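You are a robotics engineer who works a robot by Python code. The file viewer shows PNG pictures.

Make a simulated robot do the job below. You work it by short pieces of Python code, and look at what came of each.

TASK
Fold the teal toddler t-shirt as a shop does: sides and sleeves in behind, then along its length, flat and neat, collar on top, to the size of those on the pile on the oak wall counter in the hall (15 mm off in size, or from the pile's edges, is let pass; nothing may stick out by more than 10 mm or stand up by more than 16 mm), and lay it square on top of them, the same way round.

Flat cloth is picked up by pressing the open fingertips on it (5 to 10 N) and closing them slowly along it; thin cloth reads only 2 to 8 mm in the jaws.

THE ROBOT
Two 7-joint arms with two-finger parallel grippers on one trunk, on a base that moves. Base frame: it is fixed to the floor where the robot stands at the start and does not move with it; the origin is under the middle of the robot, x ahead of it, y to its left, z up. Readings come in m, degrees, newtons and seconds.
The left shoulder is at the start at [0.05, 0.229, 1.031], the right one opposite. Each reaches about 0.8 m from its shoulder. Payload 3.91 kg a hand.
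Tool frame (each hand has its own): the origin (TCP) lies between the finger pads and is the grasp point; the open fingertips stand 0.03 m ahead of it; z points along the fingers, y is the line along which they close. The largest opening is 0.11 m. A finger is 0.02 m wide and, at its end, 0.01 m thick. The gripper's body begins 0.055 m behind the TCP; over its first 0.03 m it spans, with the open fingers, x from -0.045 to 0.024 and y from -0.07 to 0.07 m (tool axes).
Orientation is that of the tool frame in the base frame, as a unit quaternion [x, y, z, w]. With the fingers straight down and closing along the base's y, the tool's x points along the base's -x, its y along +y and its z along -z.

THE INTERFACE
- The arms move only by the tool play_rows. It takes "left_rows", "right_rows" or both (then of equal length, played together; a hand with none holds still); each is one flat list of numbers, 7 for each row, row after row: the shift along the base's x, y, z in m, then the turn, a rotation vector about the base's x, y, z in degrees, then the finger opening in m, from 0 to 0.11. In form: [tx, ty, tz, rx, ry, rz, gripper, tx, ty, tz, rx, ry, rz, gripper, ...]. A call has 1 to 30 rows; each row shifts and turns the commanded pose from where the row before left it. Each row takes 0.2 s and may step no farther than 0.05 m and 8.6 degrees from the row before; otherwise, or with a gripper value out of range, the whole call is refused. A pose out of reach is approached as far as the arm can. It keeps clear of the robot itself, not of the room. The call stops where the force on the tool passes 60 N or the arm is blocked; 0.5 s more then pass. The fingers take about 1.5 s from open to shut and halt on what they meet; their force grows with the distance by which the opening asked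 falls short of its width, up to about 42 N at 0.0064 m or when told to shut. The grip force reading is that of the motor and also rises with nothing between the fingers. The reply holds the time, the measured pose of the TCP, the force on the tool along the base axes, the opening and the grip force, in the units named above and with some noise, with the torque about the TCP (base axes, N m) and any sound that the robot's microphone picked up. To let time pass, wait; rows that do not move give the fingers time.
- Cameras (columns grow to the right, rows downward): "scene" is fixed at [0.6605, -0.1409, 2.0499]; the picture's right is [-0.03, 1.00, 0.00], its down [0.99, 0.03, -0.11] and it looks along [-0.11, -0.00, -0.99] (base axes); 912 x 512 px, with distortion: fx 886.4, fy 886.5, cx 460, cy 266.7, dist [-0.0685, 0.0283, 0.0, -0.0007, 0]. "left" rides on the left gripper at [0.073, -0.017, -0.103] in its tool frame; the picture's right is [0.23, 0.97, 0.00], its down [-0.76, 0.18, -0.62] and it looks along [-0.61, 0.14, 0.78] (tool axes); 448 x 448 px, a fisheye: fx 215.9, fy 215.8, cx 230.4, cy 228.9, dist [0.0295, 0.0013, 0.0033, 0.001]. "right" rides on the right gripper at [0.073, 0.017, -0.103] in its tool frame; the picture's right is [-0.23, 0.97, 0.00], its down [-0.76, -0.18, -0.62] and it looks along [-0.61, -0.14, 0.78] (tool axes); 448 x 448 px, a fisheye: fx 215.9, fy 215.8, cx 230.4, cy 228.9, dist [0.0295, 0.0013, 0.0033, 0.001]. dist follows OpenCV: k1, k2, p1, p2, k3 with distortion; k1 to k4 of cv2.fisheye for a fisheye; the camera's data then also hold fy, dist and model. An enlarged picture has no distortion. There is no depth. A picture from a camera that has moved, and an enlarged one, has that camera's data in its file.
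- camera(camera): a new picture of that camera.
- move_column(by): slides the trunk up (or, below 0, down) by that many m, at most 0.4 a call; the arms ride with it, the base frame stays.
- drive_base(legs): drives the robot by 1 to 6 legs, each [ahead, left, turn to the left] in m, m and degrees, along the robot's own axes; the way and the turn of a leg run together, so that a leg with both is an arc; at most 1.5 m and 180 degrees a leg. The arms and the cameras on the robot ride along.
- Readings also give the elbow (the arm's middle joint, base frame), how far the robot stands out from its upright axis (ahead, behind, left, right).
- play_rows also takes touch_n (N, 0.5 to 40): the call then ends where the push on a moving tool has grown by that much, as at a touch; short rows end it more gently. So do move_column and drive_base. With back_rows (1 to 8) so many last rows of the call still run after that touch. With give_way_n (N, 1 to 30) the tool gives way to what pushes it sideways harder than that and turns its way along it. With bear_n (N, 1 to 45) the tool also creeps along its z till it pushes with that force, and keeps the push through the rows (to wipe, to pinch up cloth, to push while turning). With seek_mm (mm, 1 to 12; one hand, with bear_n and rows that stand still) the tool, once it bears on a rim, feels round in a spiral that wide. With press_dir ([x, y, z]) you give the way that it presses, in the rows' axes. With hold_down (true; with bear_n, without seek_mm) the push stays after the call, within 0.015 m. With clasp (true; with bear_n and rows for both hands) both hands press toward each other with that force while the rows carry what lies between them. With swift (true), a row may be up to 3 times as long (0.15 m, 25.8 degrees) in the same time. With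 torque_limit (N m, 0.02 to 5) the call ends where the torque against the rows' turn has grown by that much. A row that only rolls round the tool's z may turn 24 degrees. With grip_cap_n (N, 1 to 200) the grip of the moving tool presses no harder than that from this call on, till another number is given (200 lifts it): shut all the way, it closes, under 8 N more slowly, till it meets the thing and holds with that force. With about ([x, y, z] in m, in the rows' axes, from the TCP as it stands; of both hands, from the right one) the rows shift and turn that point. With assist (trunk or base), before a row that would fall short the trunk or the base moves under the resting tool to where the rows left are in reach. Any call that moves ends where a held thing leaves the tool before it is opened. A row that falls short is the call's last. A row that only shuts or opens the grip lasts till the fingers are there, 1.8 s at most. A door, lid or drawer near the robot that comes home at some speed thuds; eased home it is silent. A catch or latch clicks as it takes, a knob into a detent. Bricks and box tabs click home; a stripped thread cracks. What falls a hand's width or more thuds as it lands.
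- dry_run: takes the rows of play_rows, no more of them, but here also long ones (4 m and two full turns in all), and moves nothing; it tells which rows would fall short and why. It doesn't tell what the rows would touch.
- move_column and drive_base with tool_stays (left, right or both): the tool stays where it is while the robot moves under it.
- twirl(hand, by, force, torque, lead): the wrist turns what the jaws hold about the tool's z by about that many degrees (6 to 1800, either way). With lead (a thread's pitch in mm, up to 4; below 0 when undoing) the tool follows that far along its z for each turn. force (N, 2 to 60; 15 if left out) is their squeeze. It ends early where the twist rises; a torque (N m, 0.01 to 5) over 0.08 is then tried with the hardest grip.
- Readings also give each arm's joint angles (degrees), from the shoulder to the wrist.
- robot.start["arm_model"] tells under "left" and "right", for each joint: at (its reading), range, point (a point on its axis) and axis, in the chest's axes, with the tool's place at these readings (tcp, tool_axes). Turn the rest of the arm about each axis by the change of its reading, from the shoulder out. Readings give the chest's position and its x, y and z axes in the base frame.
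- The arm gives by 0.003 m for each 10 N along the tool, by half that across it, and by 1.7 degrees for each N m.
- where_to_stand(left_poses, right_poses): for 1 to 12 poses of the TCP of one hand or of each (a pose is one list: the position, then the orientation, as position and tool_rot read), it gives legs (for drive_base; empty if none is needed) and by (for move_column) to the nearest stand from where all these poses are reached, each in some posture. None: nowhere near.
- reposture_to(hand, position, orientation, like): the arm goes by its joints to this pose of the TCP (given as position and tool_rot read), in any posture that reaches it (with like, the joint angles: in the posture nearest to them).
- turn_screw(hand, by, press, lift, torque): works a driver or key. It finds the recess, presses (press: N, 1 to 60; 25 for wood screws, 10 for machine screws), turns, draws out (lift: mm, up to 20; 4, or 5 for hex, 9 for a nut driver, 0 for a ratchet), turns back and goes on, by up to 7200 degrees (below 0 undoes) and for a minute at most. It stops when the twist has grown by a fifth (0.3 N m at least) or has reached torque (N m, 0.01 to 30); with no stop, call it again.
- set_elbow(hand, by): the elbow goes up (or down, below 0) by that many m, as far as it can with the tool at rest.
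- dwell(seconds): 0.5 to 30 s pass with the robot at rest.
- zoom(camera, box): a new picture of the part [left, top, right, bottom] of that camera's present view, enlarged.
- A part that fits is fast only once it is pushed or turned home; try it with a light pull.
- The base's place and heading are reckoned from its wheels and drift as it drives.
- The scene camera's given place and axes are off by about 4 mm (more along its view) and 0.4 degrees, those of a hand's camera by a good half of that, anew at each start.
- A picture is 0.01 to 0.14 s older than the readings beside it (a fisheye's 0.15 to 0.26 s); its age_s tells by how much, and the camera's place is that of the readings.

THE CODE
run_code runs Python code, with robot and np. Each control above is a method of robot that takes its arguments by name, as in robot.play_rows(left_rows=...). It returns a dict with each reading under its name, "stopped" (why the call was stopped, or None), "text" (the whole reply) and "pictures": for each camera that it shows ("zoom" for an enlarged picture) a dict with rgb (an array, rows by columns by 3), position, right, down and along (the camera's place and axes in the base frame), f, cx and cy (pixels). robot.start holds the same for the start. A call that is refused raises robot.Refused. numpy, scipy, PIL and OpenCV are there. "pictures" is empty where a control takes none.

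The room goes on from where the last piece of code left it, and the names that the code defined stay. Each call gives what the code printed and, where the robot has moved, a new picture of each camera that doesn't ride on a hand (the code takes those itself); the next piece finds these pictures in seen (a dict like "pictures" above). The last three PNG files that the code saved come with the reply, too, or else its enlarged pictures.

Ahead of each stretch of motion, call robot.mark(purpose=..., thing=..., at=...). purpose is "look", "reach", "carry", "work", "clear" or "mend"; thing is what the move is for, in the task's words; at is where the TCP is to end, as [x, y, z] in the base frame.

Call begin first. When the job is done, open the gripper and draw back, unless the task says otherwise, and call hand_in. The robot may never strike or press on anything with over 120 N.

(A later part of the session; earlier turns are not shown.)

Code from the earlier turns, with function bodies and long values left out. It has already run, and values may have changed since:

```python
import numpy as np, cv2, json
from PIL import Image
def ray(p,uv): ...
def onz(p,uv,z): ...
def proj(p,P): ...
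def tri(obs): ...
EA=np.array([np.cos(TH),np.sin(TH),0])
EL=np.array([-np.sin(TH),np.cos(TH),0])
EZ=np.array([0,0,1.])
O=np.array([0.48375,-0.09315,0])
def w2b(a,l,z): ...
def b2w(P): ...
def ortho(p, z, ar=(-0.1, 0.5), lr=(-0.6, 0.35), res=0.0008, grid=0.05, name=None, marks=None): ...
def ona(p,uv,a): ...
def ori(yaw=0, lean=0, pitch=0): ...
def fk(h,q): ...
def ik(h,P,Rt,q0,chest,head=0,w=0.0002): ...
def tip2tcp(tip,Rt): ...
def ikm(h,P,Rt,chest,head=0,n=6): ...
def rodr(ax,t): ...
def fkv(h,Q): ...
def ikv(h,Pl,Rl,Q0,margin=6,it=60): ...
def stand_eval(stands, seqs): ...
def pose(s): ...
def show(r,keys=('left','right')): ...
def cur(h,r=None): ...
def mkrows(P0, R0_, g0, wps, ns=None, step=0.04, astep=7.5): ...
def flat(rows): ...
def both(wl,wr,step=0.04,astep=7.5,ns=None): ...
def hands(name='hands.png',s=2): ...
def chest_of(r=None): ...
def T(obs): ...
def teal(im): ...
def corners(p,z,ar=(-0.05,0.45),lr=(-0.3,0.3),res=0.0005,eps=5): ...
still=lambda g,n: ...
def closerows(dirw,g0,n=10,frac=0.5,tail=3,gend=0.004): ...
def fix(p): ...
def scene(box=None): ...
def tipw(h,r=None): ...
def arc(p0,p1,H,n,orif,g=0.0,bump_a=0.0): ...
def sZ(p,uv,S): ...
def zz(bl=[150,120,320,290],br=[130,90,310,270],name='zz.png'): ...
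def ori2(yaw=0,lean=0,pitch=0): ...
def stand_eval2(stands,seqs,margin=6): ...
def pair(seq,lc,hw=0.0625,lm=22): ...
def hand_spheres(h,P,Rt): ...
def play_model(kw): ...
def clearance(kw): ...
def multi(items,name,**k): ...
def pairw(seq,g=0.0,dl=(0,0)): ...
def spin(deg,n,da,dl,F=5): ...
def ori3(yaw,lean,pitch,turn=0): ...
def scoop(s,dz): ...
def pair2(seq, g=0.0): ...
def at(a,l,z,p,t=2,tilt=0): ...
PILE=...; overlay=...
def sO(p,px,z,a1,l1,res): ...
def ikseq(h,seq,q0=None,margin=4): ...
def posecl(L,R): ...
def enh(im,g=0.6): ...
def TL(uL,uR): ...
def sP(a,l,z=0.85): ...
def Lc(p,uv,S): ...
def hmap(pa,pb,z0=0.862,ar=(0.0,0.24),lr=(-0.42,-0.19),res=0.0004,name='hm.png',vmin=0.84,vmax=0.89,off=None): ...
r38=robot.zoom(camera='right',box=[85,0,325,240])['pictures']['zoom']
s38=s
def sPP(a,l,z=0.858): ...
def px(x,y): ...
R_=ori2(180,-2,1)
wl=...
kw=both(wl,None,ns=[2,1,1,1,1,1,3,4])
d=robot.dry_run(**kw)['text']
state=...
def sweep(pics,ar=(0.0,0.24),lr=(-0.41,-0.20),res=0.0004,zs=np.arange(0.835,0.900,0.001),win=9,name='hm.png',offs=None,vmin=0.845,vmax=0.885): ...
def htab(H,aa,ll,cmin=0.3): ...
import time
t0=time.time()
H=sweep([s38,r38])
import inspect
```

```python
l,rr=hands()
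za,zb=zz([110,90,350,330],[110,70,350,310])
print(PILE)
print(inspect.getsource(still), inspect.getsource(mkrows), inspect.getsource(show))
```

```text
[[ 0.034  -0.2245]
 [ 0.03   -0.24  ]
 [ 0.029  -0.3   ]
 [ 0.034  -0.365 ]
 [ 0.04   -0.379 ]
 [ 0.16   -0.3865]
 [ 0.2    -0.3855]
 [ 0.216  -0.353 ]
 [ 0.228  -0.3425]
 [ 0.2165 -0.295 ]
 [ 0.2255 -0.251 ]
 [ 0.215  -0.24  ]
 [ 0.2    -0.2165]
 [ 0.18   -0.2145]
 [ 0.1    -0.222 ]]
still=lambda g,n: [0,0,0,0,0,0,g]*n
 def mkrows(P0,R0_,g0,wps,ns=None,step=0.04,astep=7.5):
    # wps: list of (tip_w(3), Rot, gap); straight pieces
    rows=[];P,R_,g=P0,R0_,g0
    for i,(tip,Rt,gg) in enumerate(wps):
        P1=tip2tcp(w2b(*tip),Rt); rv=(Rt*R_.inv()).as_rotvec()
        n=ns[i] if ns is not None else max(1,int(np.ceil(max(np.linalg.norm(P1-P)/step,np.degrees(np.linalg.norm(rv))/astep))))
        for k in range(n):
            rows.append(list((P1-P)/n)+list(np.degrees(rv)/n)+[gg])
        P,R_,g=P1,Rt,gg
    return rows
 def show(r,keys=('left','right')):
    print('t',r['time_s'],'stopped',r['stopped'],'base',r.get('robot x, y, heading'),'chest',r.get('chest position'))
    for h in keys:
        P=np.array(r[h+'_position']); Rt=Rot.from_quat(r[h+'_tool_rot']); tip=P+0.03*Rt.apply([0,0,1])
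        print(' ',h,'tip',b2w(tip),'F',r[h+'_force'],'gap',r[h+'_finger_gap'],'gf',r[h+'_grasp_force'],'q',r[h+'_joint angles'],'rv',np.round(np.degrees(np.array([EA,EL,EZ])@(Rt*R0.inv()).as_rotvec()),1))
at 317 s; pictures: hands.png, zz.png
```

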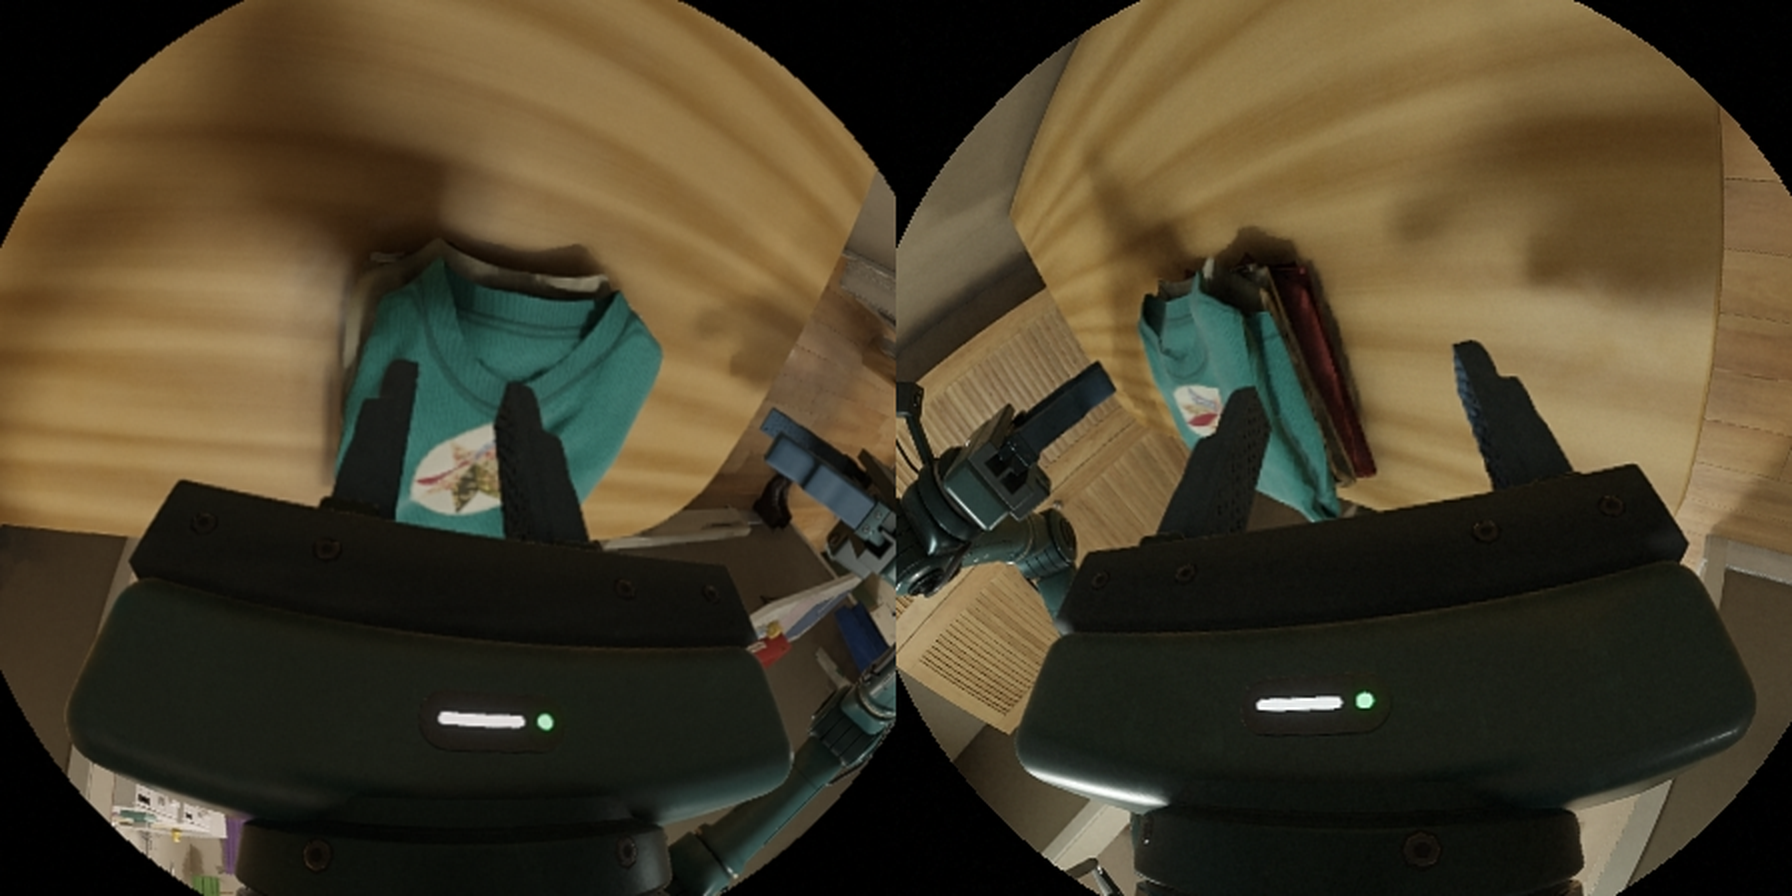

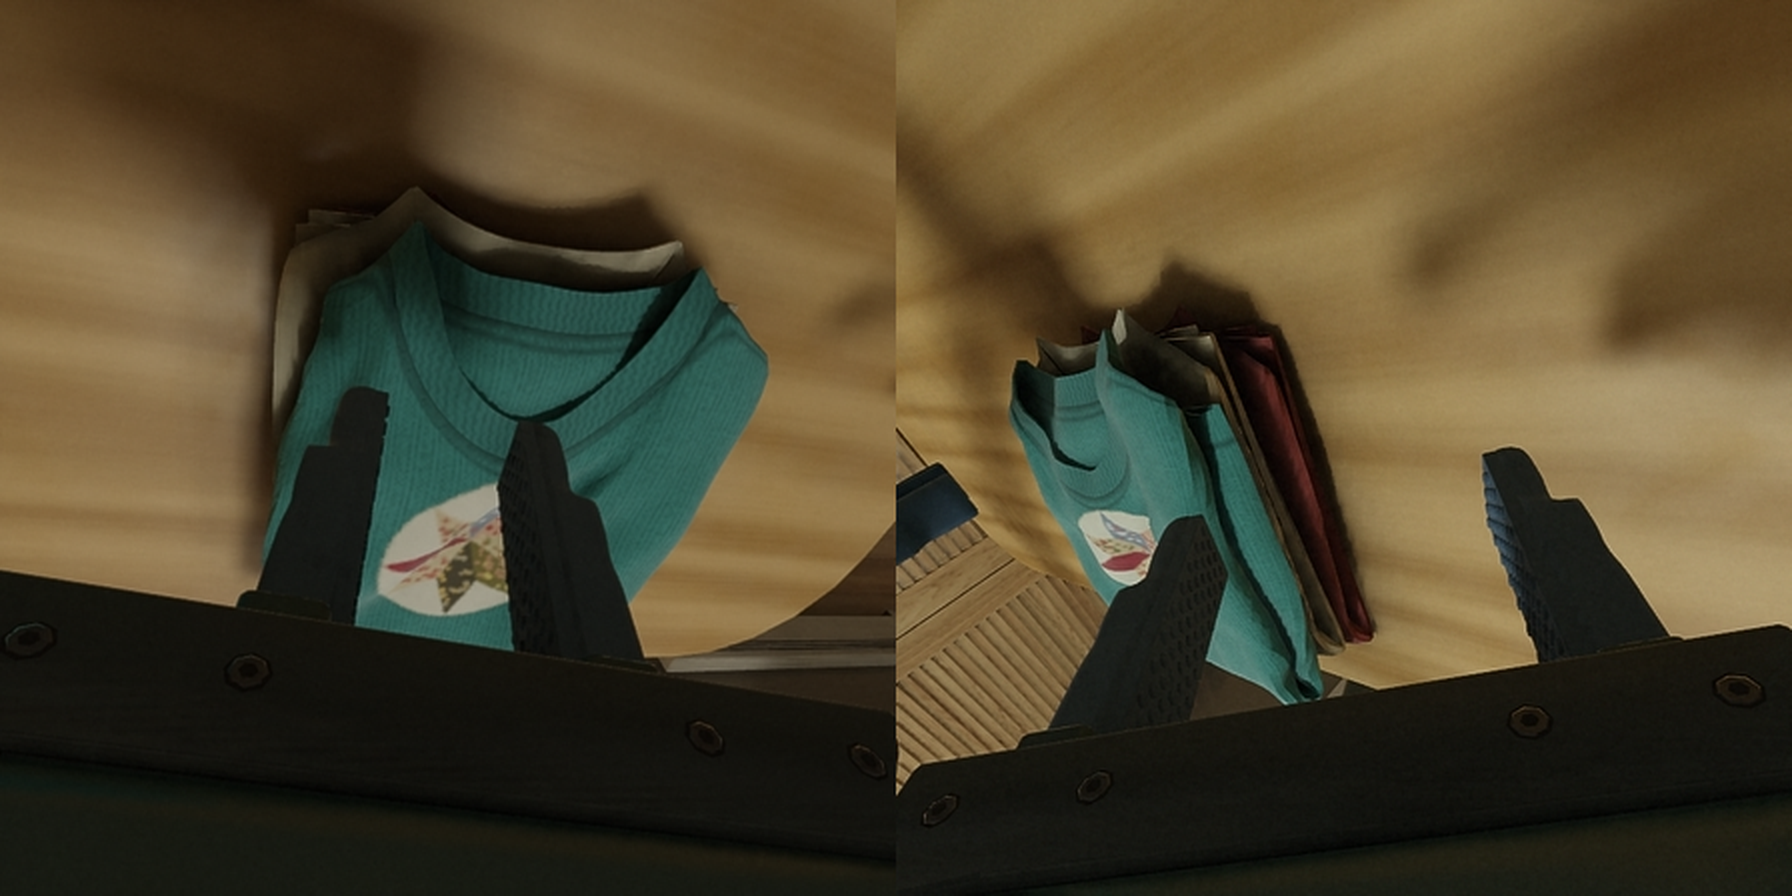

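```python
pl=robot.zoom(camera='left',box=[165,115,340,290])['pictures']['zoom']
pr=robot.zoom(camera='right',box=[100,110,260,270])['pictures']['zoom']
ps=scene([200,110,350,260])
Image.fromarray(np.hstack([cv2.resize(enh(pl['rgb'],1.6),(896,896),interpolation=cv2.INTER_CUBIC),cv2.resize(enh(pr['rgb'],1.6),(896,896),interpolation=cv2.INTER_CUBIC)])).save('zz.png')
print(pl['rgb'].shape,pr['rgb'].shape,ps['rgb'].shape)
print(b2w(np.array(pl['position'])),b2w(np.array(pr['position'])),b2w(np.array(ps['position'])))
H=sweep([pl,pr])
htab(H,np.arange(0.22,0.02,-0.02),np.arange(-0.22,-0.39,-0.02))
```

```text
(448, 448, 3) (448, 448, 3) (514, 912, 3)
[ 0.2492 -0.2135  1.0311] [ 0.2452 -0.59    0.9766] [0.1906 0.03   2.0499]
   l:  -0.220 -0.240 -0.260 -0.280 -0.300 -0.320 -0.340 -0.360 -0.380
a 0.220  0.891  0.859  0.889  0.853  0.897  0.876  0.861  0.838  0.856
a 0.200  0.850  0.856    -      -      -    0.877  0.858  0.890  0.841
a 0.180  0.897  0.898  0.862  0.900  0.885  0.893  0.855  0.843  0.838
a 0.160  0.883  0.867  0.863  0.868    -    0.855  0.865  0.842  0.835
a 0.140  0.849  0.851    -    0.893  0.869  0.897  0.861  0.844  0.893
a 0.120  0.857  0.862  0.885  0.886  0.842    -      -    0.841  0.847
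a 0.100  0.869  0.876  0.882  0.859  0.844    -      -    0.845  0.841
a 0.080  0.897    -      -    0.841  0.837  0.837  0.854  0.840  0.888
a 0.060  0.900    -      -      -    0.855    -    0.860  0.838    -  
a 0.040  0.869    -      -      -      -      -    0.849  0.867  0.852
at 317 s; pictures: zz.png, hm.png
```

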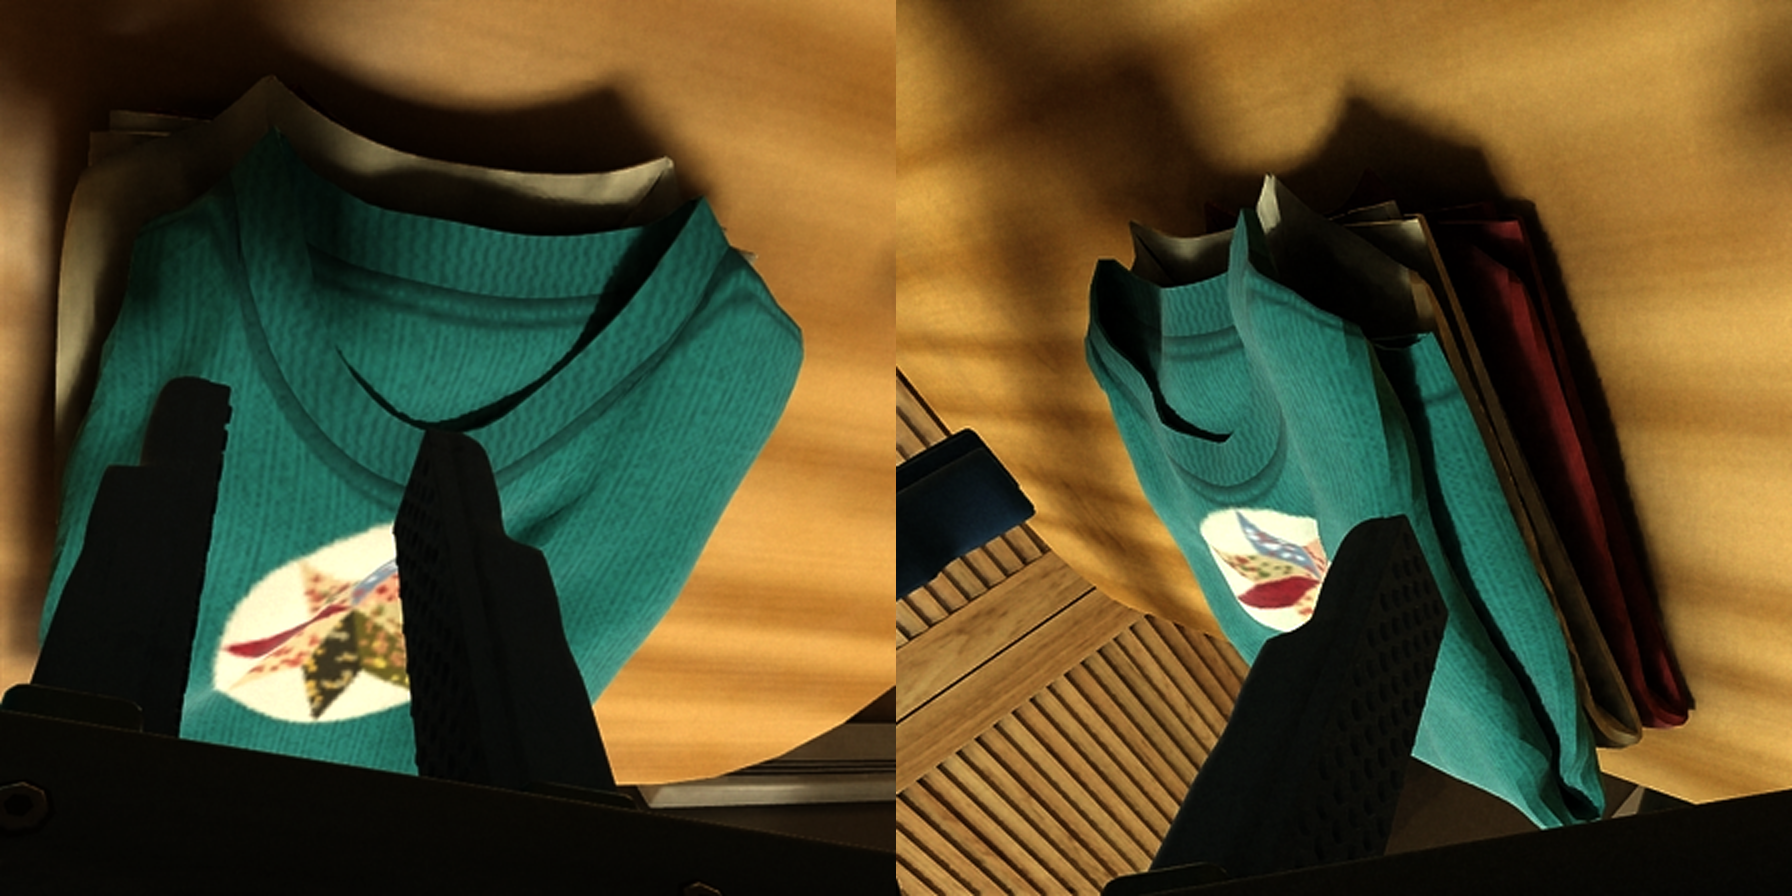

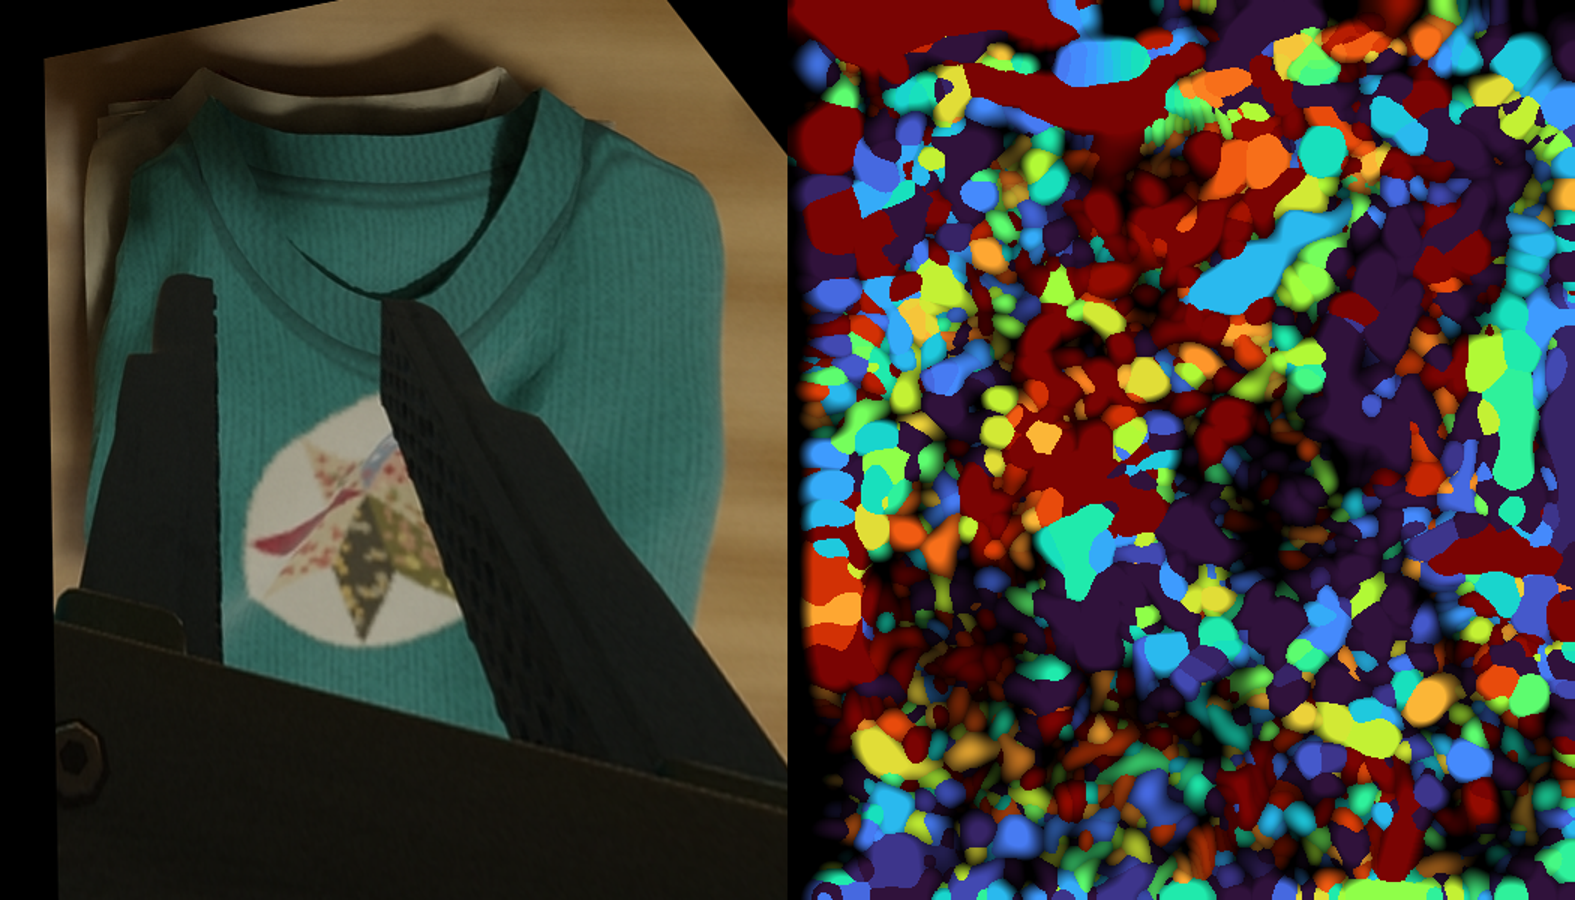

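```python
def LR(u,v): return T([(pl,(u[0]/2,u[1]/2)),(pr,((v[0]-896)/2,v[1]/2))])
for n,u,v in [('teal L tip',(277,130),(1102,260)),('teal R tip',(700,198),(1245,208)),('cream L',(273,76),(1131,222)),('cream R',(668,157),(1270,175)),('red point',(225,650),(1237,600)),('R shoulder',(802,335),(1368,333)),('R seam',(728,247),(1252,274)),('L shoulder corner',(135,230),(1087,340)),('star pt far-left',(305,558),(1208,540))]:
    print(n,LR(u,v))
```

```text
teal L tip (array([ 0.2158, -0.26  ,  0.8464]), [array([  1.9, -13.5]), array([3.4, 7.9])])
teal R tip (array([ 0.219 , -0.3534,  0.8471]), [array([  4.4, -12.9]), array([ 4.3, 11.8])])
cream L (array([ 0.2217, -0.261 ,  0.8323]), [array([  1.8, -12. ]), array([3.2, 7.2])])
cream R (array([ 0.223 , -0.3503,  0.835 ]), [array([  3.9, -11.5]), array([ 3.9, 10.4])])
red point (array([ 0.1106, -0.2621,  0.8734]), [array([-0.5, -6.9]), array([-0.5,  4.5])])
R shoulder (array([ 0.1932, -0.3905,  0.855 ]), [array([ 1.4, -5.6]), array([1.2, 6. ])])
R seam (array([ 0.2098, -0.3585,  0.8562]), [array([ 1.8, -6.1]), array([1.8, 5.6])])
L shoulder corner (array([ 0.1967, -0.2351,  0.8555]), [array([  0.6, -12.1]), array([2.2, 6.6])])
star pt far-left (array([ 0.1375, -0.2753,  0.8739]), [array([-0.2, -6.9]), array([-0. ,  4.6])])
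at 317 s; pictures: none, as the robot has not moved
```

```python
robot.mark(purpose='work',thing='teal t-shirt: smooth the left shoulder outward',at=[float(x) for x in tip2tcp(w2b(0.169,-0.247,0.853),ori2(180,3,1))])
Rp=ori2(180,3,1)
kw=both([((0.162,-0.258,0.876),Rp,0.014)],None,step=0.015)
state=robot.play_rows(**kw); show(state,('left',))
pl2=robot.zoom(camera='left',box=[150,100,350,300])['pictures']['zoom']
kw=both([((0.162,-0.258,0.851),Rp,0.014)],None,step=0.004)
state=robot.play_rows(touch_n=2.0,**kw); show(state,('left',))
za,zb=zz([150,100,350,300],[100,110,260,270])
```

```text
t 317.9 stopped None base [0.0688, -0.2531, -23.5] chest [0.0709, -0.2514, 1.18]
  left tip [ 0.1619 -0.2577  0.8763] F [-0.7, 0.2, 0.0] gap 0.0141 gf 0.0 q [65.8, 20.7, -72.3, 89.1, -112.5, 94.5, 63.2] rv [ -1.7   4.6 179.9]
t 319.7 stopped None base [0.0688, -0.2532, -23.5] chest [0.0708, -0.2513, 1.18]
  left tip [ 0.1618 -0.2585  0.8513] F [-0.9, 0.4, 1.3] gap 0.0141 gf 0.0 q [63.8, 20.3, -73.8, 87.3, -114.3, 92.0, 62.3] rv [ -1.5   4.5 179.9]
at 320 s; pictures: scene, zz.png
```

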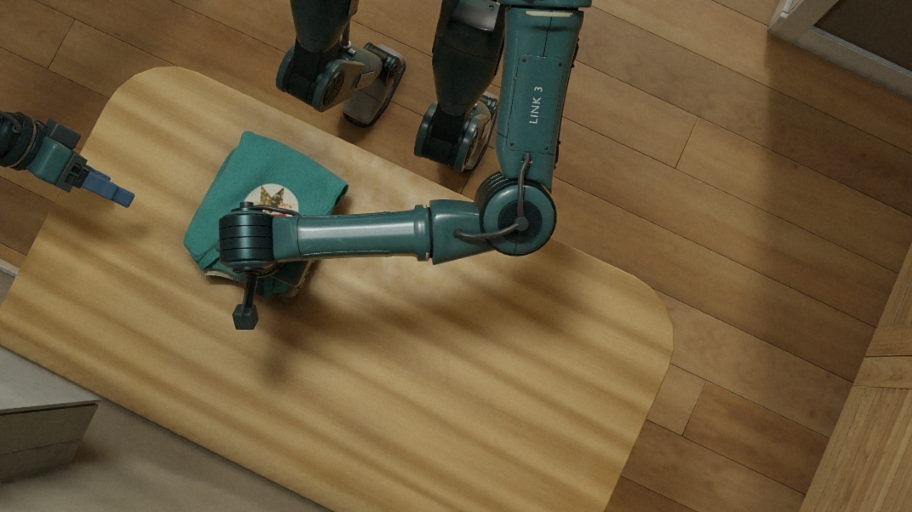

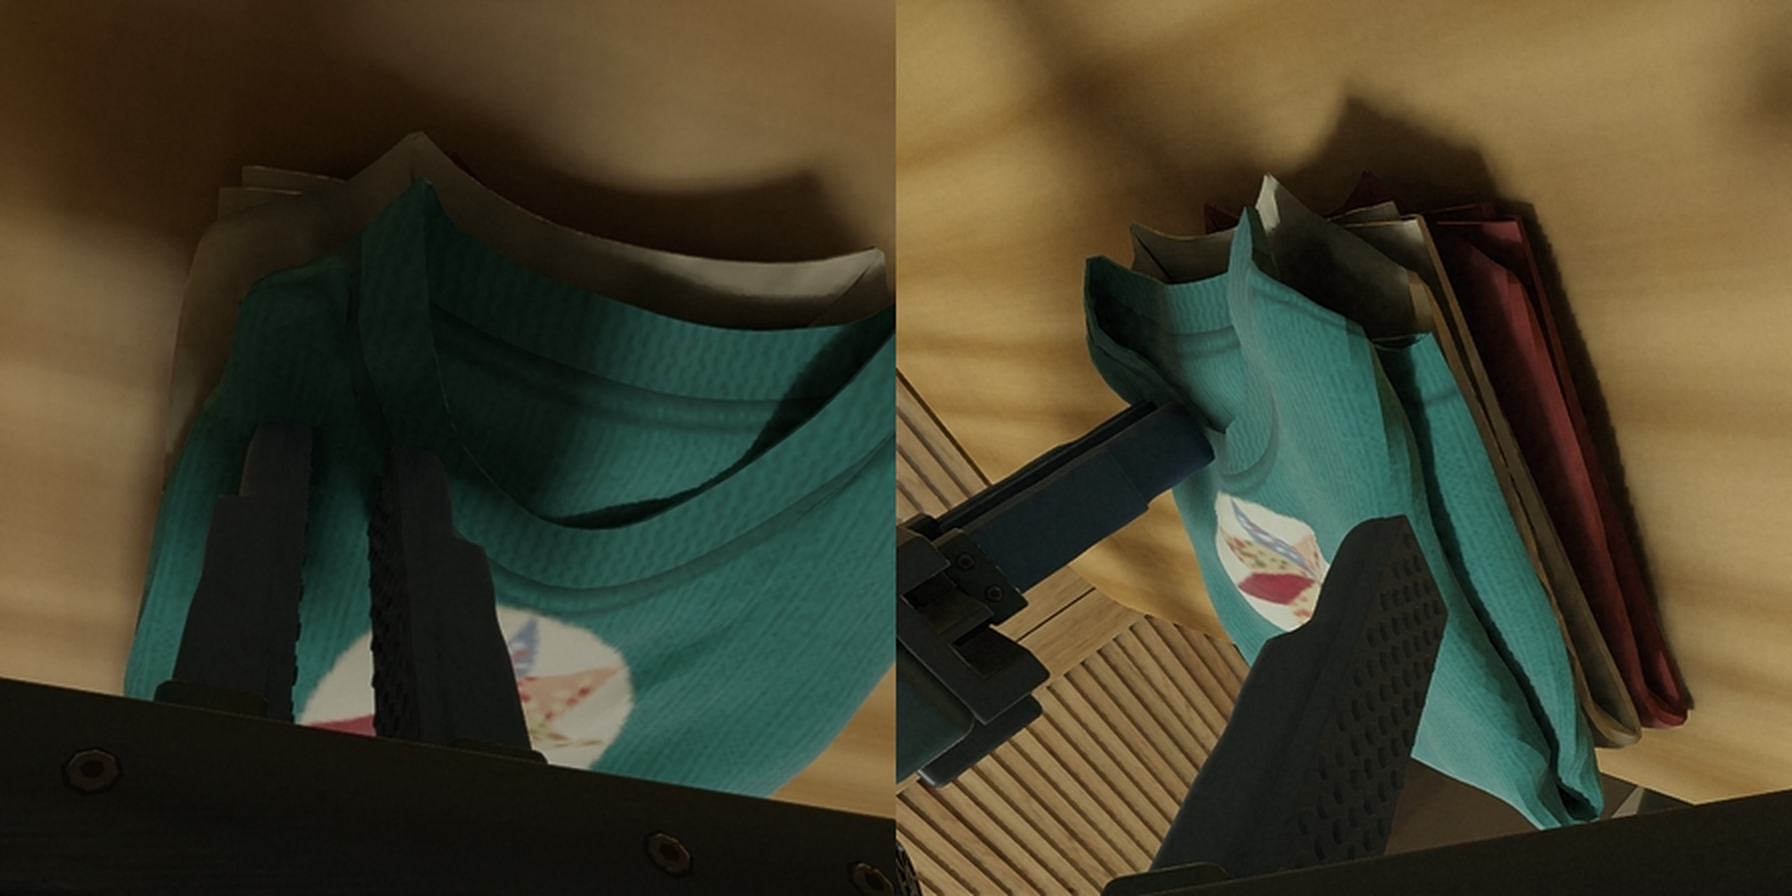

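```python
kw=both([((0.168,-0.247,0.8513),Rp,0.014)],None,step=0.003)
state=robot.play_rows(**kw); show(state,('left',))
za,zb=zz([150,100,350,300],[100,110,260,270])
```

```text
t 325.3 stopped None base [0.0688, -0.2531, -23.5] chest [0.0708, -0.2515, 1.18]
  left tip [ 0.1686 -0.2465  0.8509] F [-1.2, -0.2, 0.8] gap 0.0141 gf 0.0 q [63.9, 21.8, -73.4, 86.9, -113.8, 91.2, 60.4] rv [ -1.6   5.  179.9]
at 326 s; pictures: scene, zz.png
```

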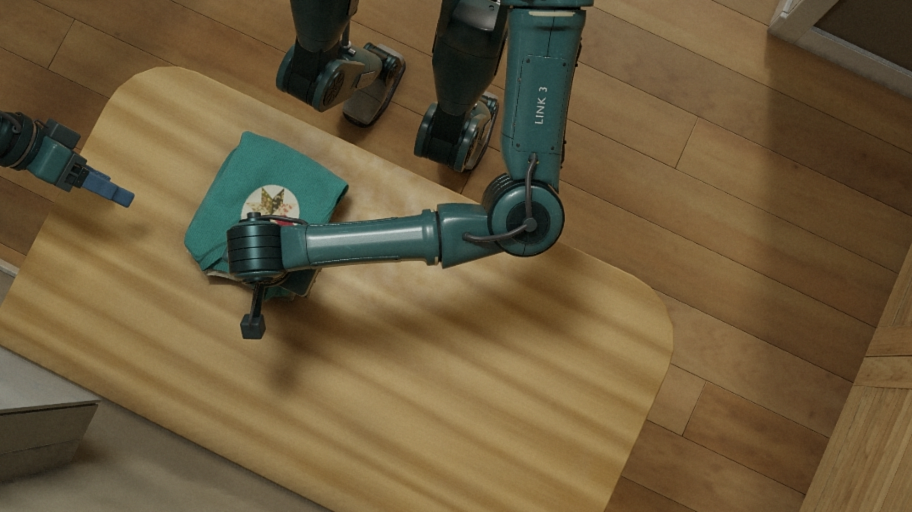

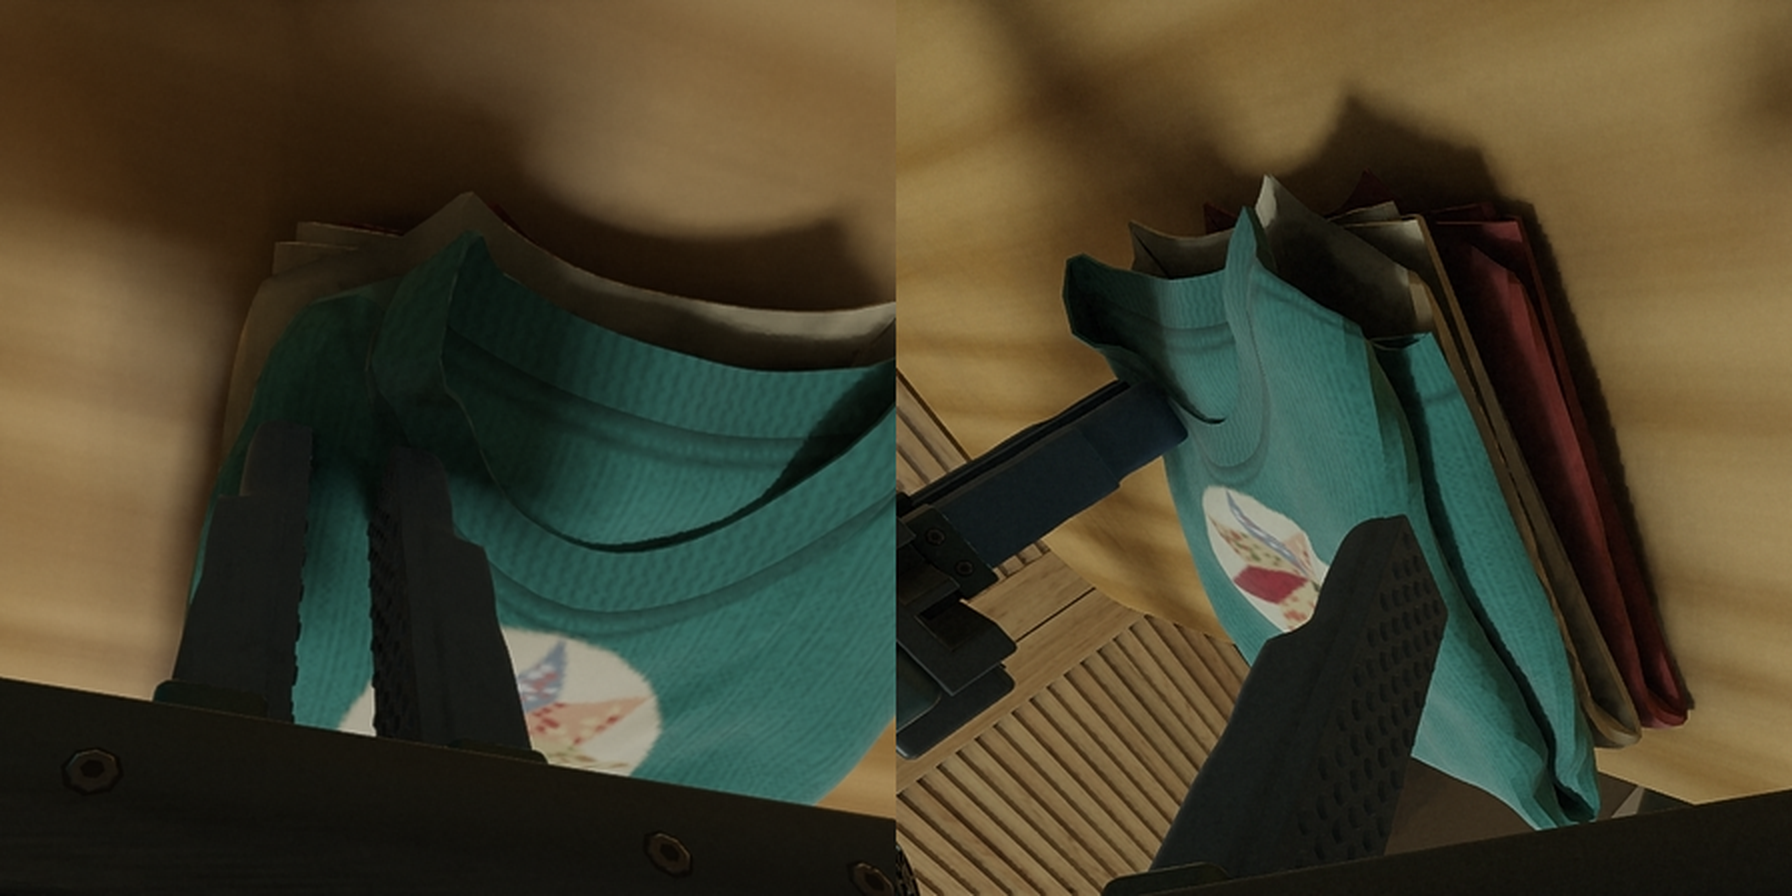

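```python
robot.mark(purpose='clear',thing='teal t-shirt: lift off the left shoulder',at=[float(x) for x in tip2tcp(w2b(0.168,-0.246,0.895),Rp)])
kw=both([((0.1686,-0.2465,0.862),Rp,0.014),((0.1686,-0.2465,0.895),Rp,0.014)],None,ns=[2,2])
state=robot.play_rows(**kw); show(state,('left',))
za,zb=zz([150,100,350,300],[100,110,260,270])
```

```text
t 327.3 stopped None base [0.0688, -0.2532, -23.5] chest [0.0709, -0.2515, 1.1801]
  left tip [ 0.1681 -0.2462  0.8951] F [-0.8, 0.1, -0.5] gap 0.0141 gf 0.0 q [67.0, 21.6, -70.3, 89.1, -111.3, 97.1, 61.8] rv [ -1.2   4.  179.9]
at 327 s; pictures: scene, zz.png
```

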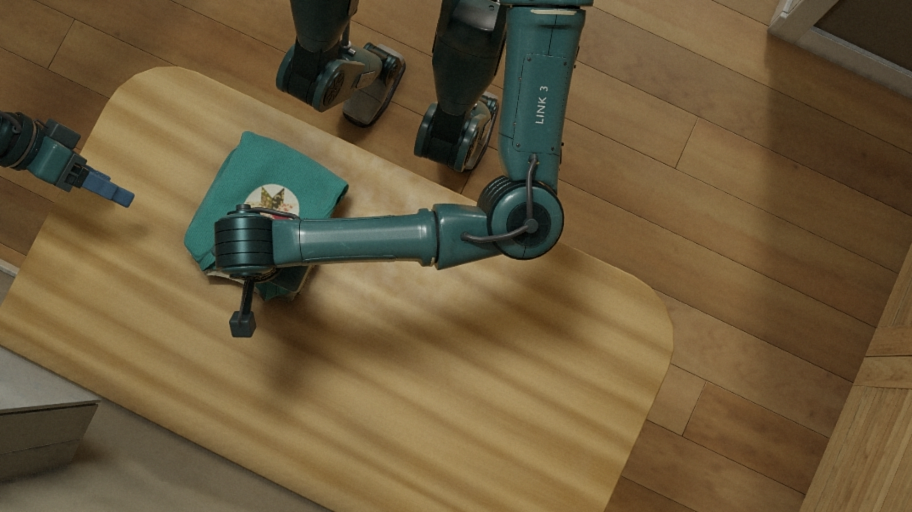

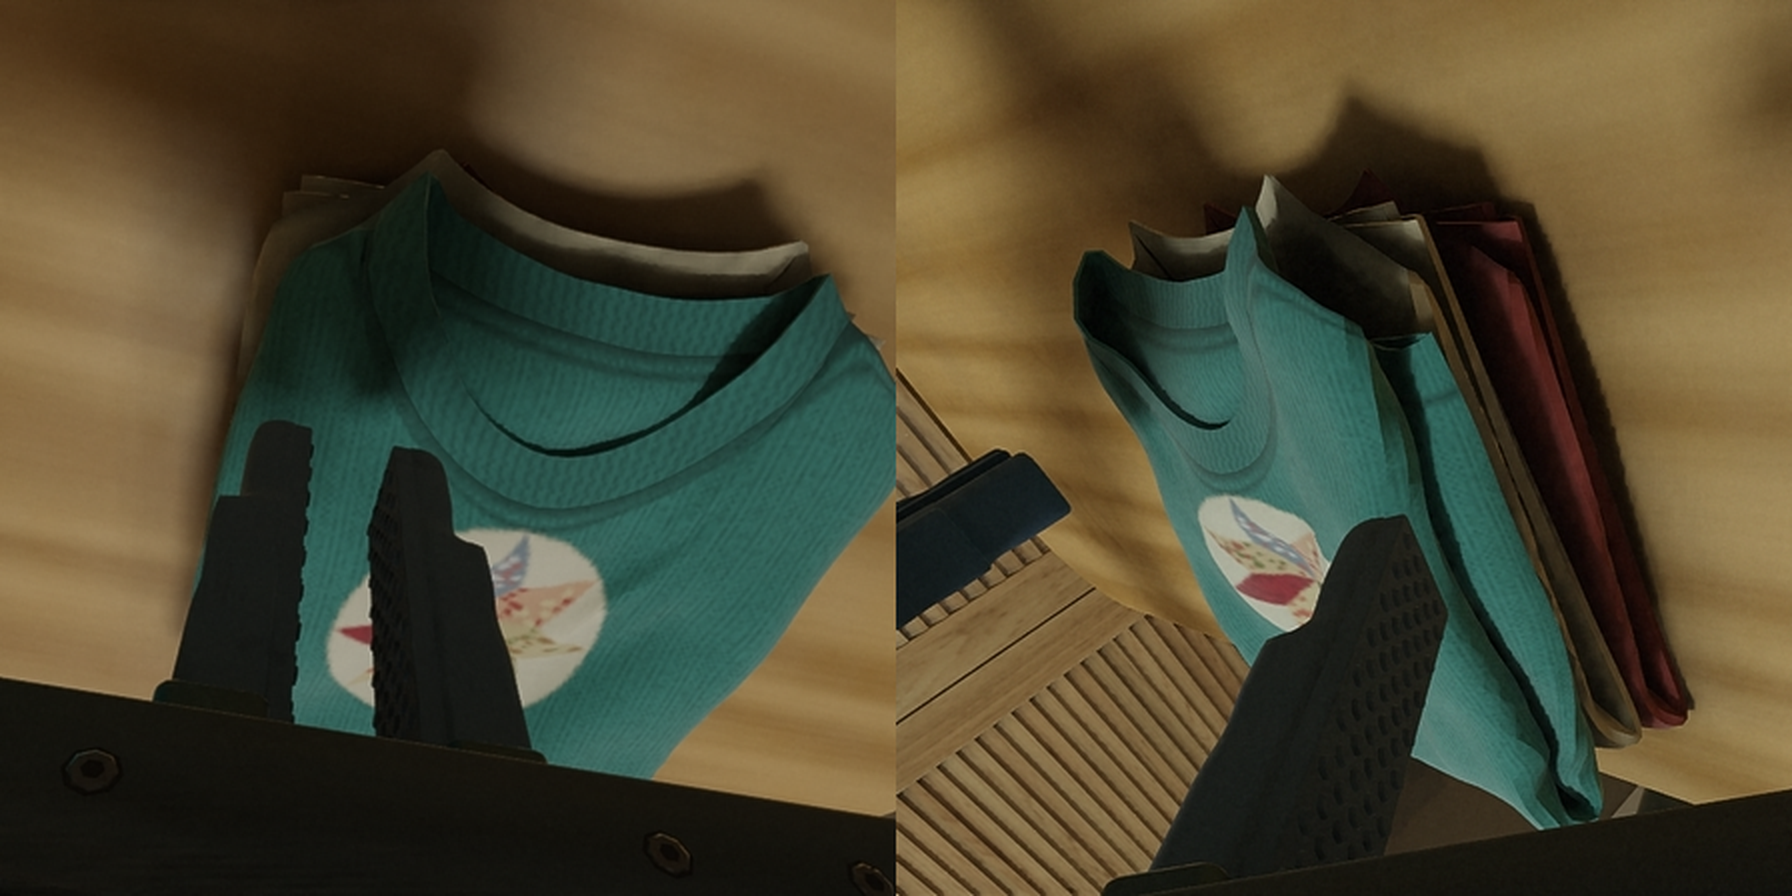

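```python
pl3=za
robot.mark(purpose='clear',thing='teal t-shirt: draw the left hand back',at=[float(x) for x in tip2tcp(w2b(0.135,-0.13,0.905),ori2(188,28,0))])
kw=both([((0.135,-0.13,0.905),ori2(188,28,0),0.11)],None,step=0.03)
print(robot.dry_run(**kw)['text'][:200])
state=robot.play_rows(**kw); show(state,('left',))
l,rr=hands()
ps=scene([190,115,360,310])
im=overlay(ps,0.86,'ov.png')
```

```text
every row is in reach
t 328.9 stopped None base [0.0688, -0.2532, -23.6] chest [0.0709, -0.2517, 1.1801]
  left tip [ 0.1359 -0.1298  0.9051] F [-0.8, 0.3, -0.8] gap 0.1101 gf 0.1 q [50.4, 52.2, -52.5, 102.6, -90.4, 79.9, 48.6] rv [  -2.7  -42.1 -166.8]
at 329 s; pictures: scene, hands.png, ov.png
```

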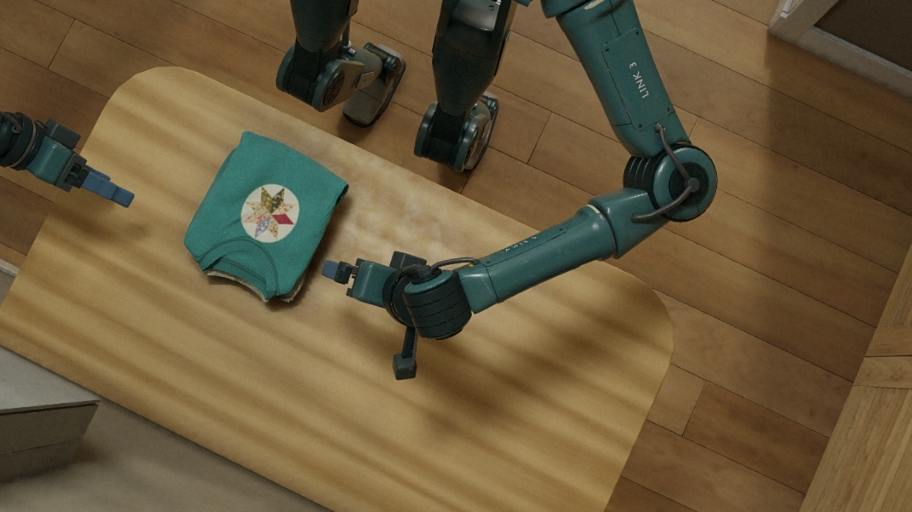

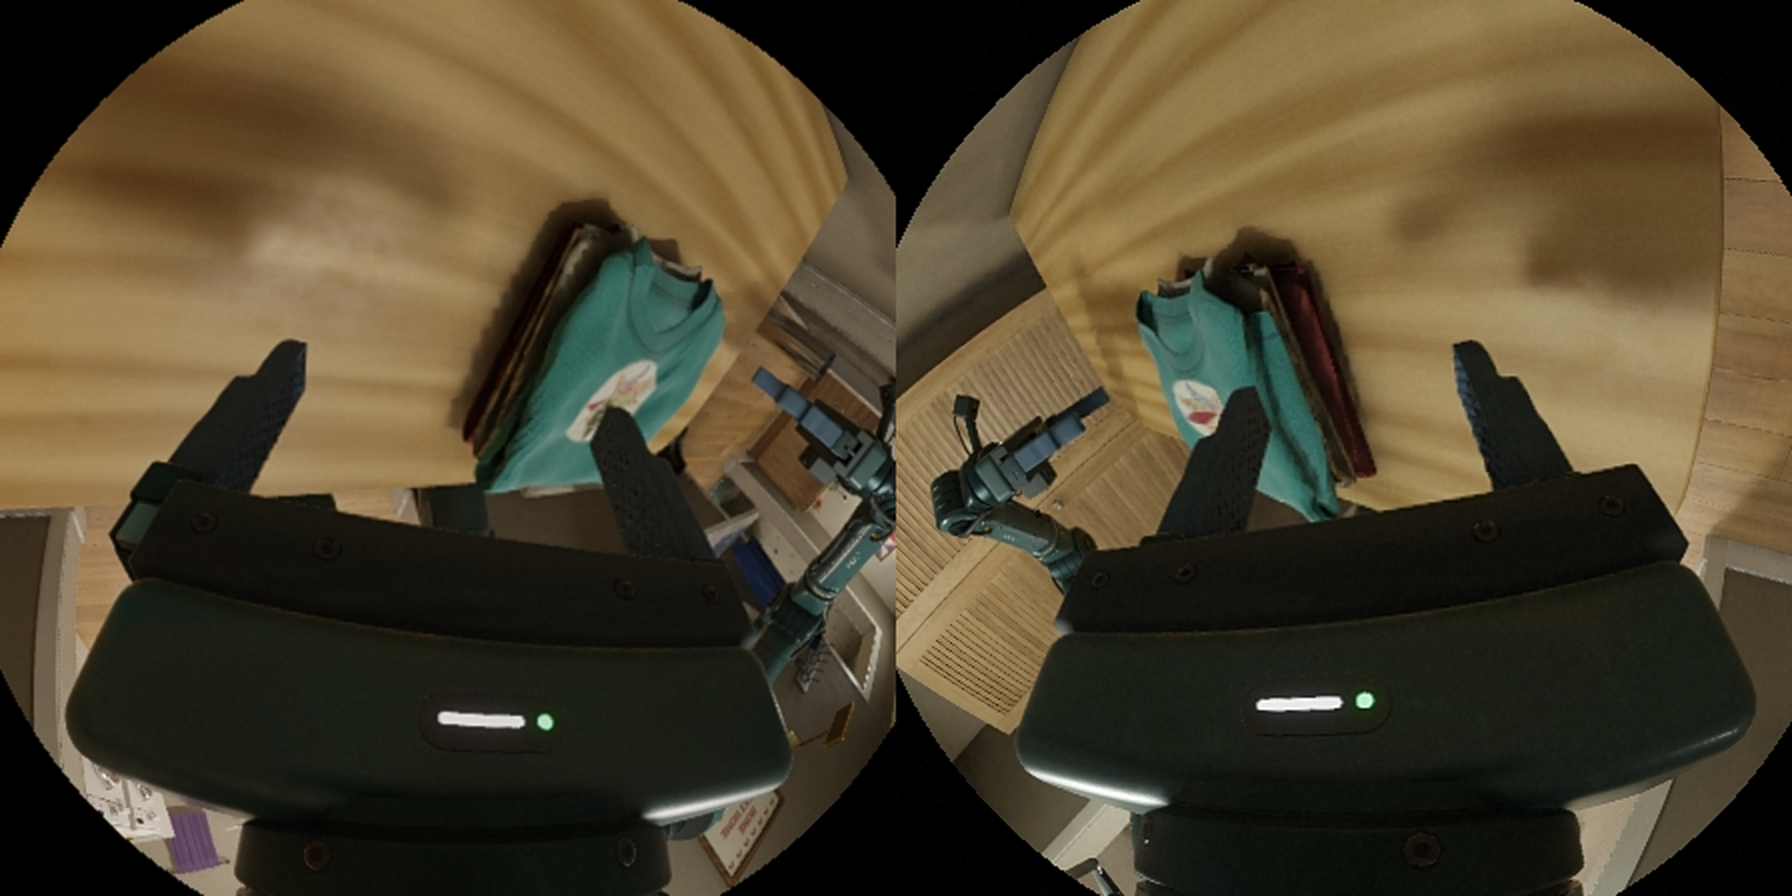

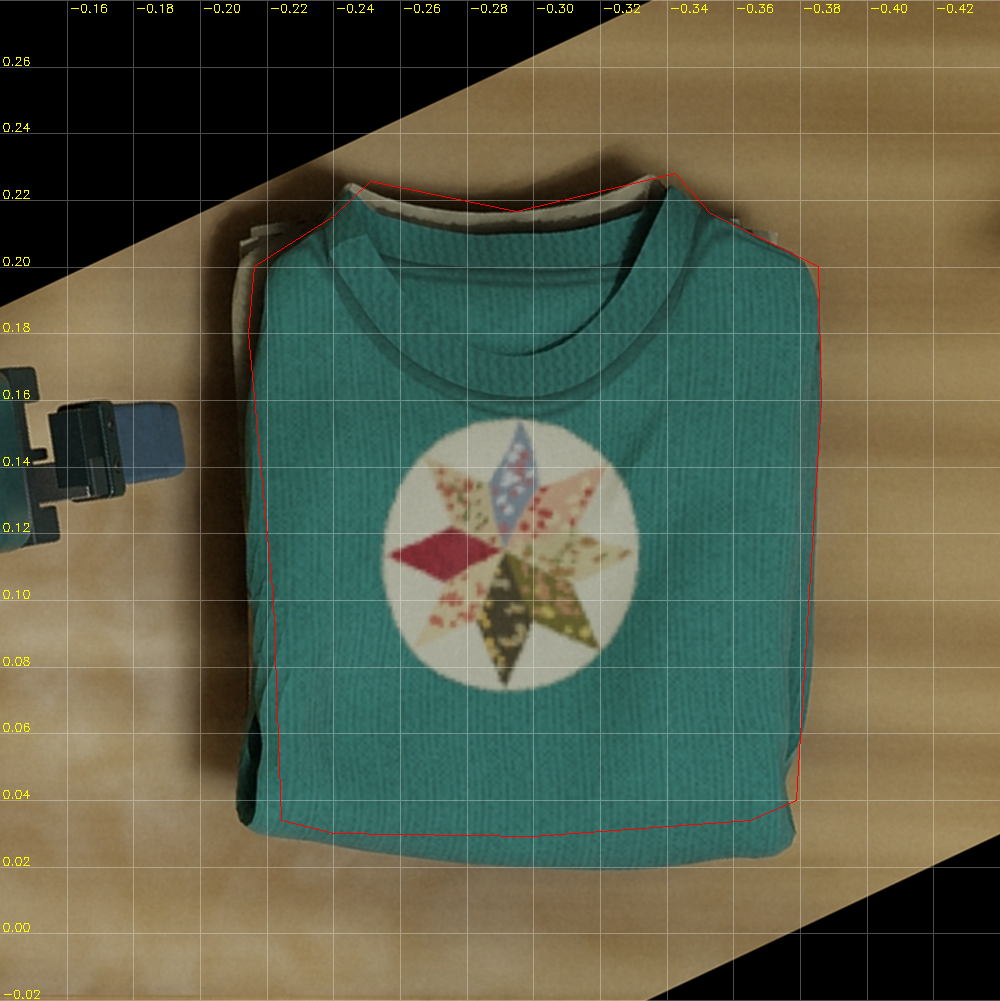

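```python
pl=robot.zoom(camera='left',box=[222,105,372,255])['pictures']['zoom']
pr=robot.zoom(camera='right',box=[100,115,250,265])['pictures']['zoom']
Image.fromarray(np.hstack([cv2.resize(enh(pl['rgb'],1.5),(896,896),interpolation=cv2.INTER_CUBIC),cv2.resize(enh(pr['rgb'],1.5),(896,896),interpolation=cv2.INTER_CUBIC)])).save('zz.png')
ps=scene([180,125,355,305])
best=[]
for da in np.arange(-0.008,0.0041,0.001):
    H=sweep([ps,pl],ar=(0.06,0.22),lr=(-0.37,-0.23),offs=[np.zeros(3),np.array([da,-0.004,0])],name=None,zs=np.arange(0.84,0.89,0.001))
    best.append((round(float(H['C'].mean()),3),round(da,4)))
print(best)
da=max(best)[1]
H=sweep([ps,pl],offs=[np.zeros(3),np.array([da,-0.004,0])],zs=np.arange(0.84,0.89,0.001),win=12)
htab(H,np.arange(0.22,0.02,-0.02),np.arange(-0.22,-0.39,-0.02))
```

```text
[(0.395, np.float64(-0.008)), (0.356, np.float64(-0.007)), (0.329, np.float64(-0.006)), (0.315, np.float64(-0.005)), (0.304, np.float64(-0.004)), (0.292, np.float64(-0.003)), (0.292, np.float64(-0.002)), (0.292, np.float64(-0.001)), (0.291, np.float64(0.0)), (0.29, np.float64(0.001)), (0.287, np.float64(0.002)), (0.284, np.float64(0.003)), (0.279, np.float64(0.004))]
   l:  -0.220 -0.240 -0.260 -0.280 -0.300 -0.320 -0.340 -0.360 -0.380
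a 0.220    -    0.857  0.864  0.857  0.845  0.842    -    0.841    -  
a 0.200  0.853  0.860  0.843  0.871  0.860    -    0.862    -      -  
a 0.180  0.851    -    0.861    -    0.860  0.859  0.846    -      -  
a 0.160  0.855    -      -    0.862    -    0.864    -      -    0.864
a 0.140  0.863  0.870  0.870  0.870  0.868  0.863    -      -    0.869
a 0.120  0.852  0.869  0.870  0.876  0.859  0.864    -      -      -  
a 0.100  0.848    -    0.867  0.858    -      -      -      -    0.866
a 0.080    -      -    0.863  0.858  0.857    -      -      -      -  
a 0.060  0.843    -    0.860  0.859  0.859    -      -      -      -  
a 0.040  0.845    -      -    0.860  0.860    -      -      -      -
at 329 s; pictures: zz.png, hm.png
```

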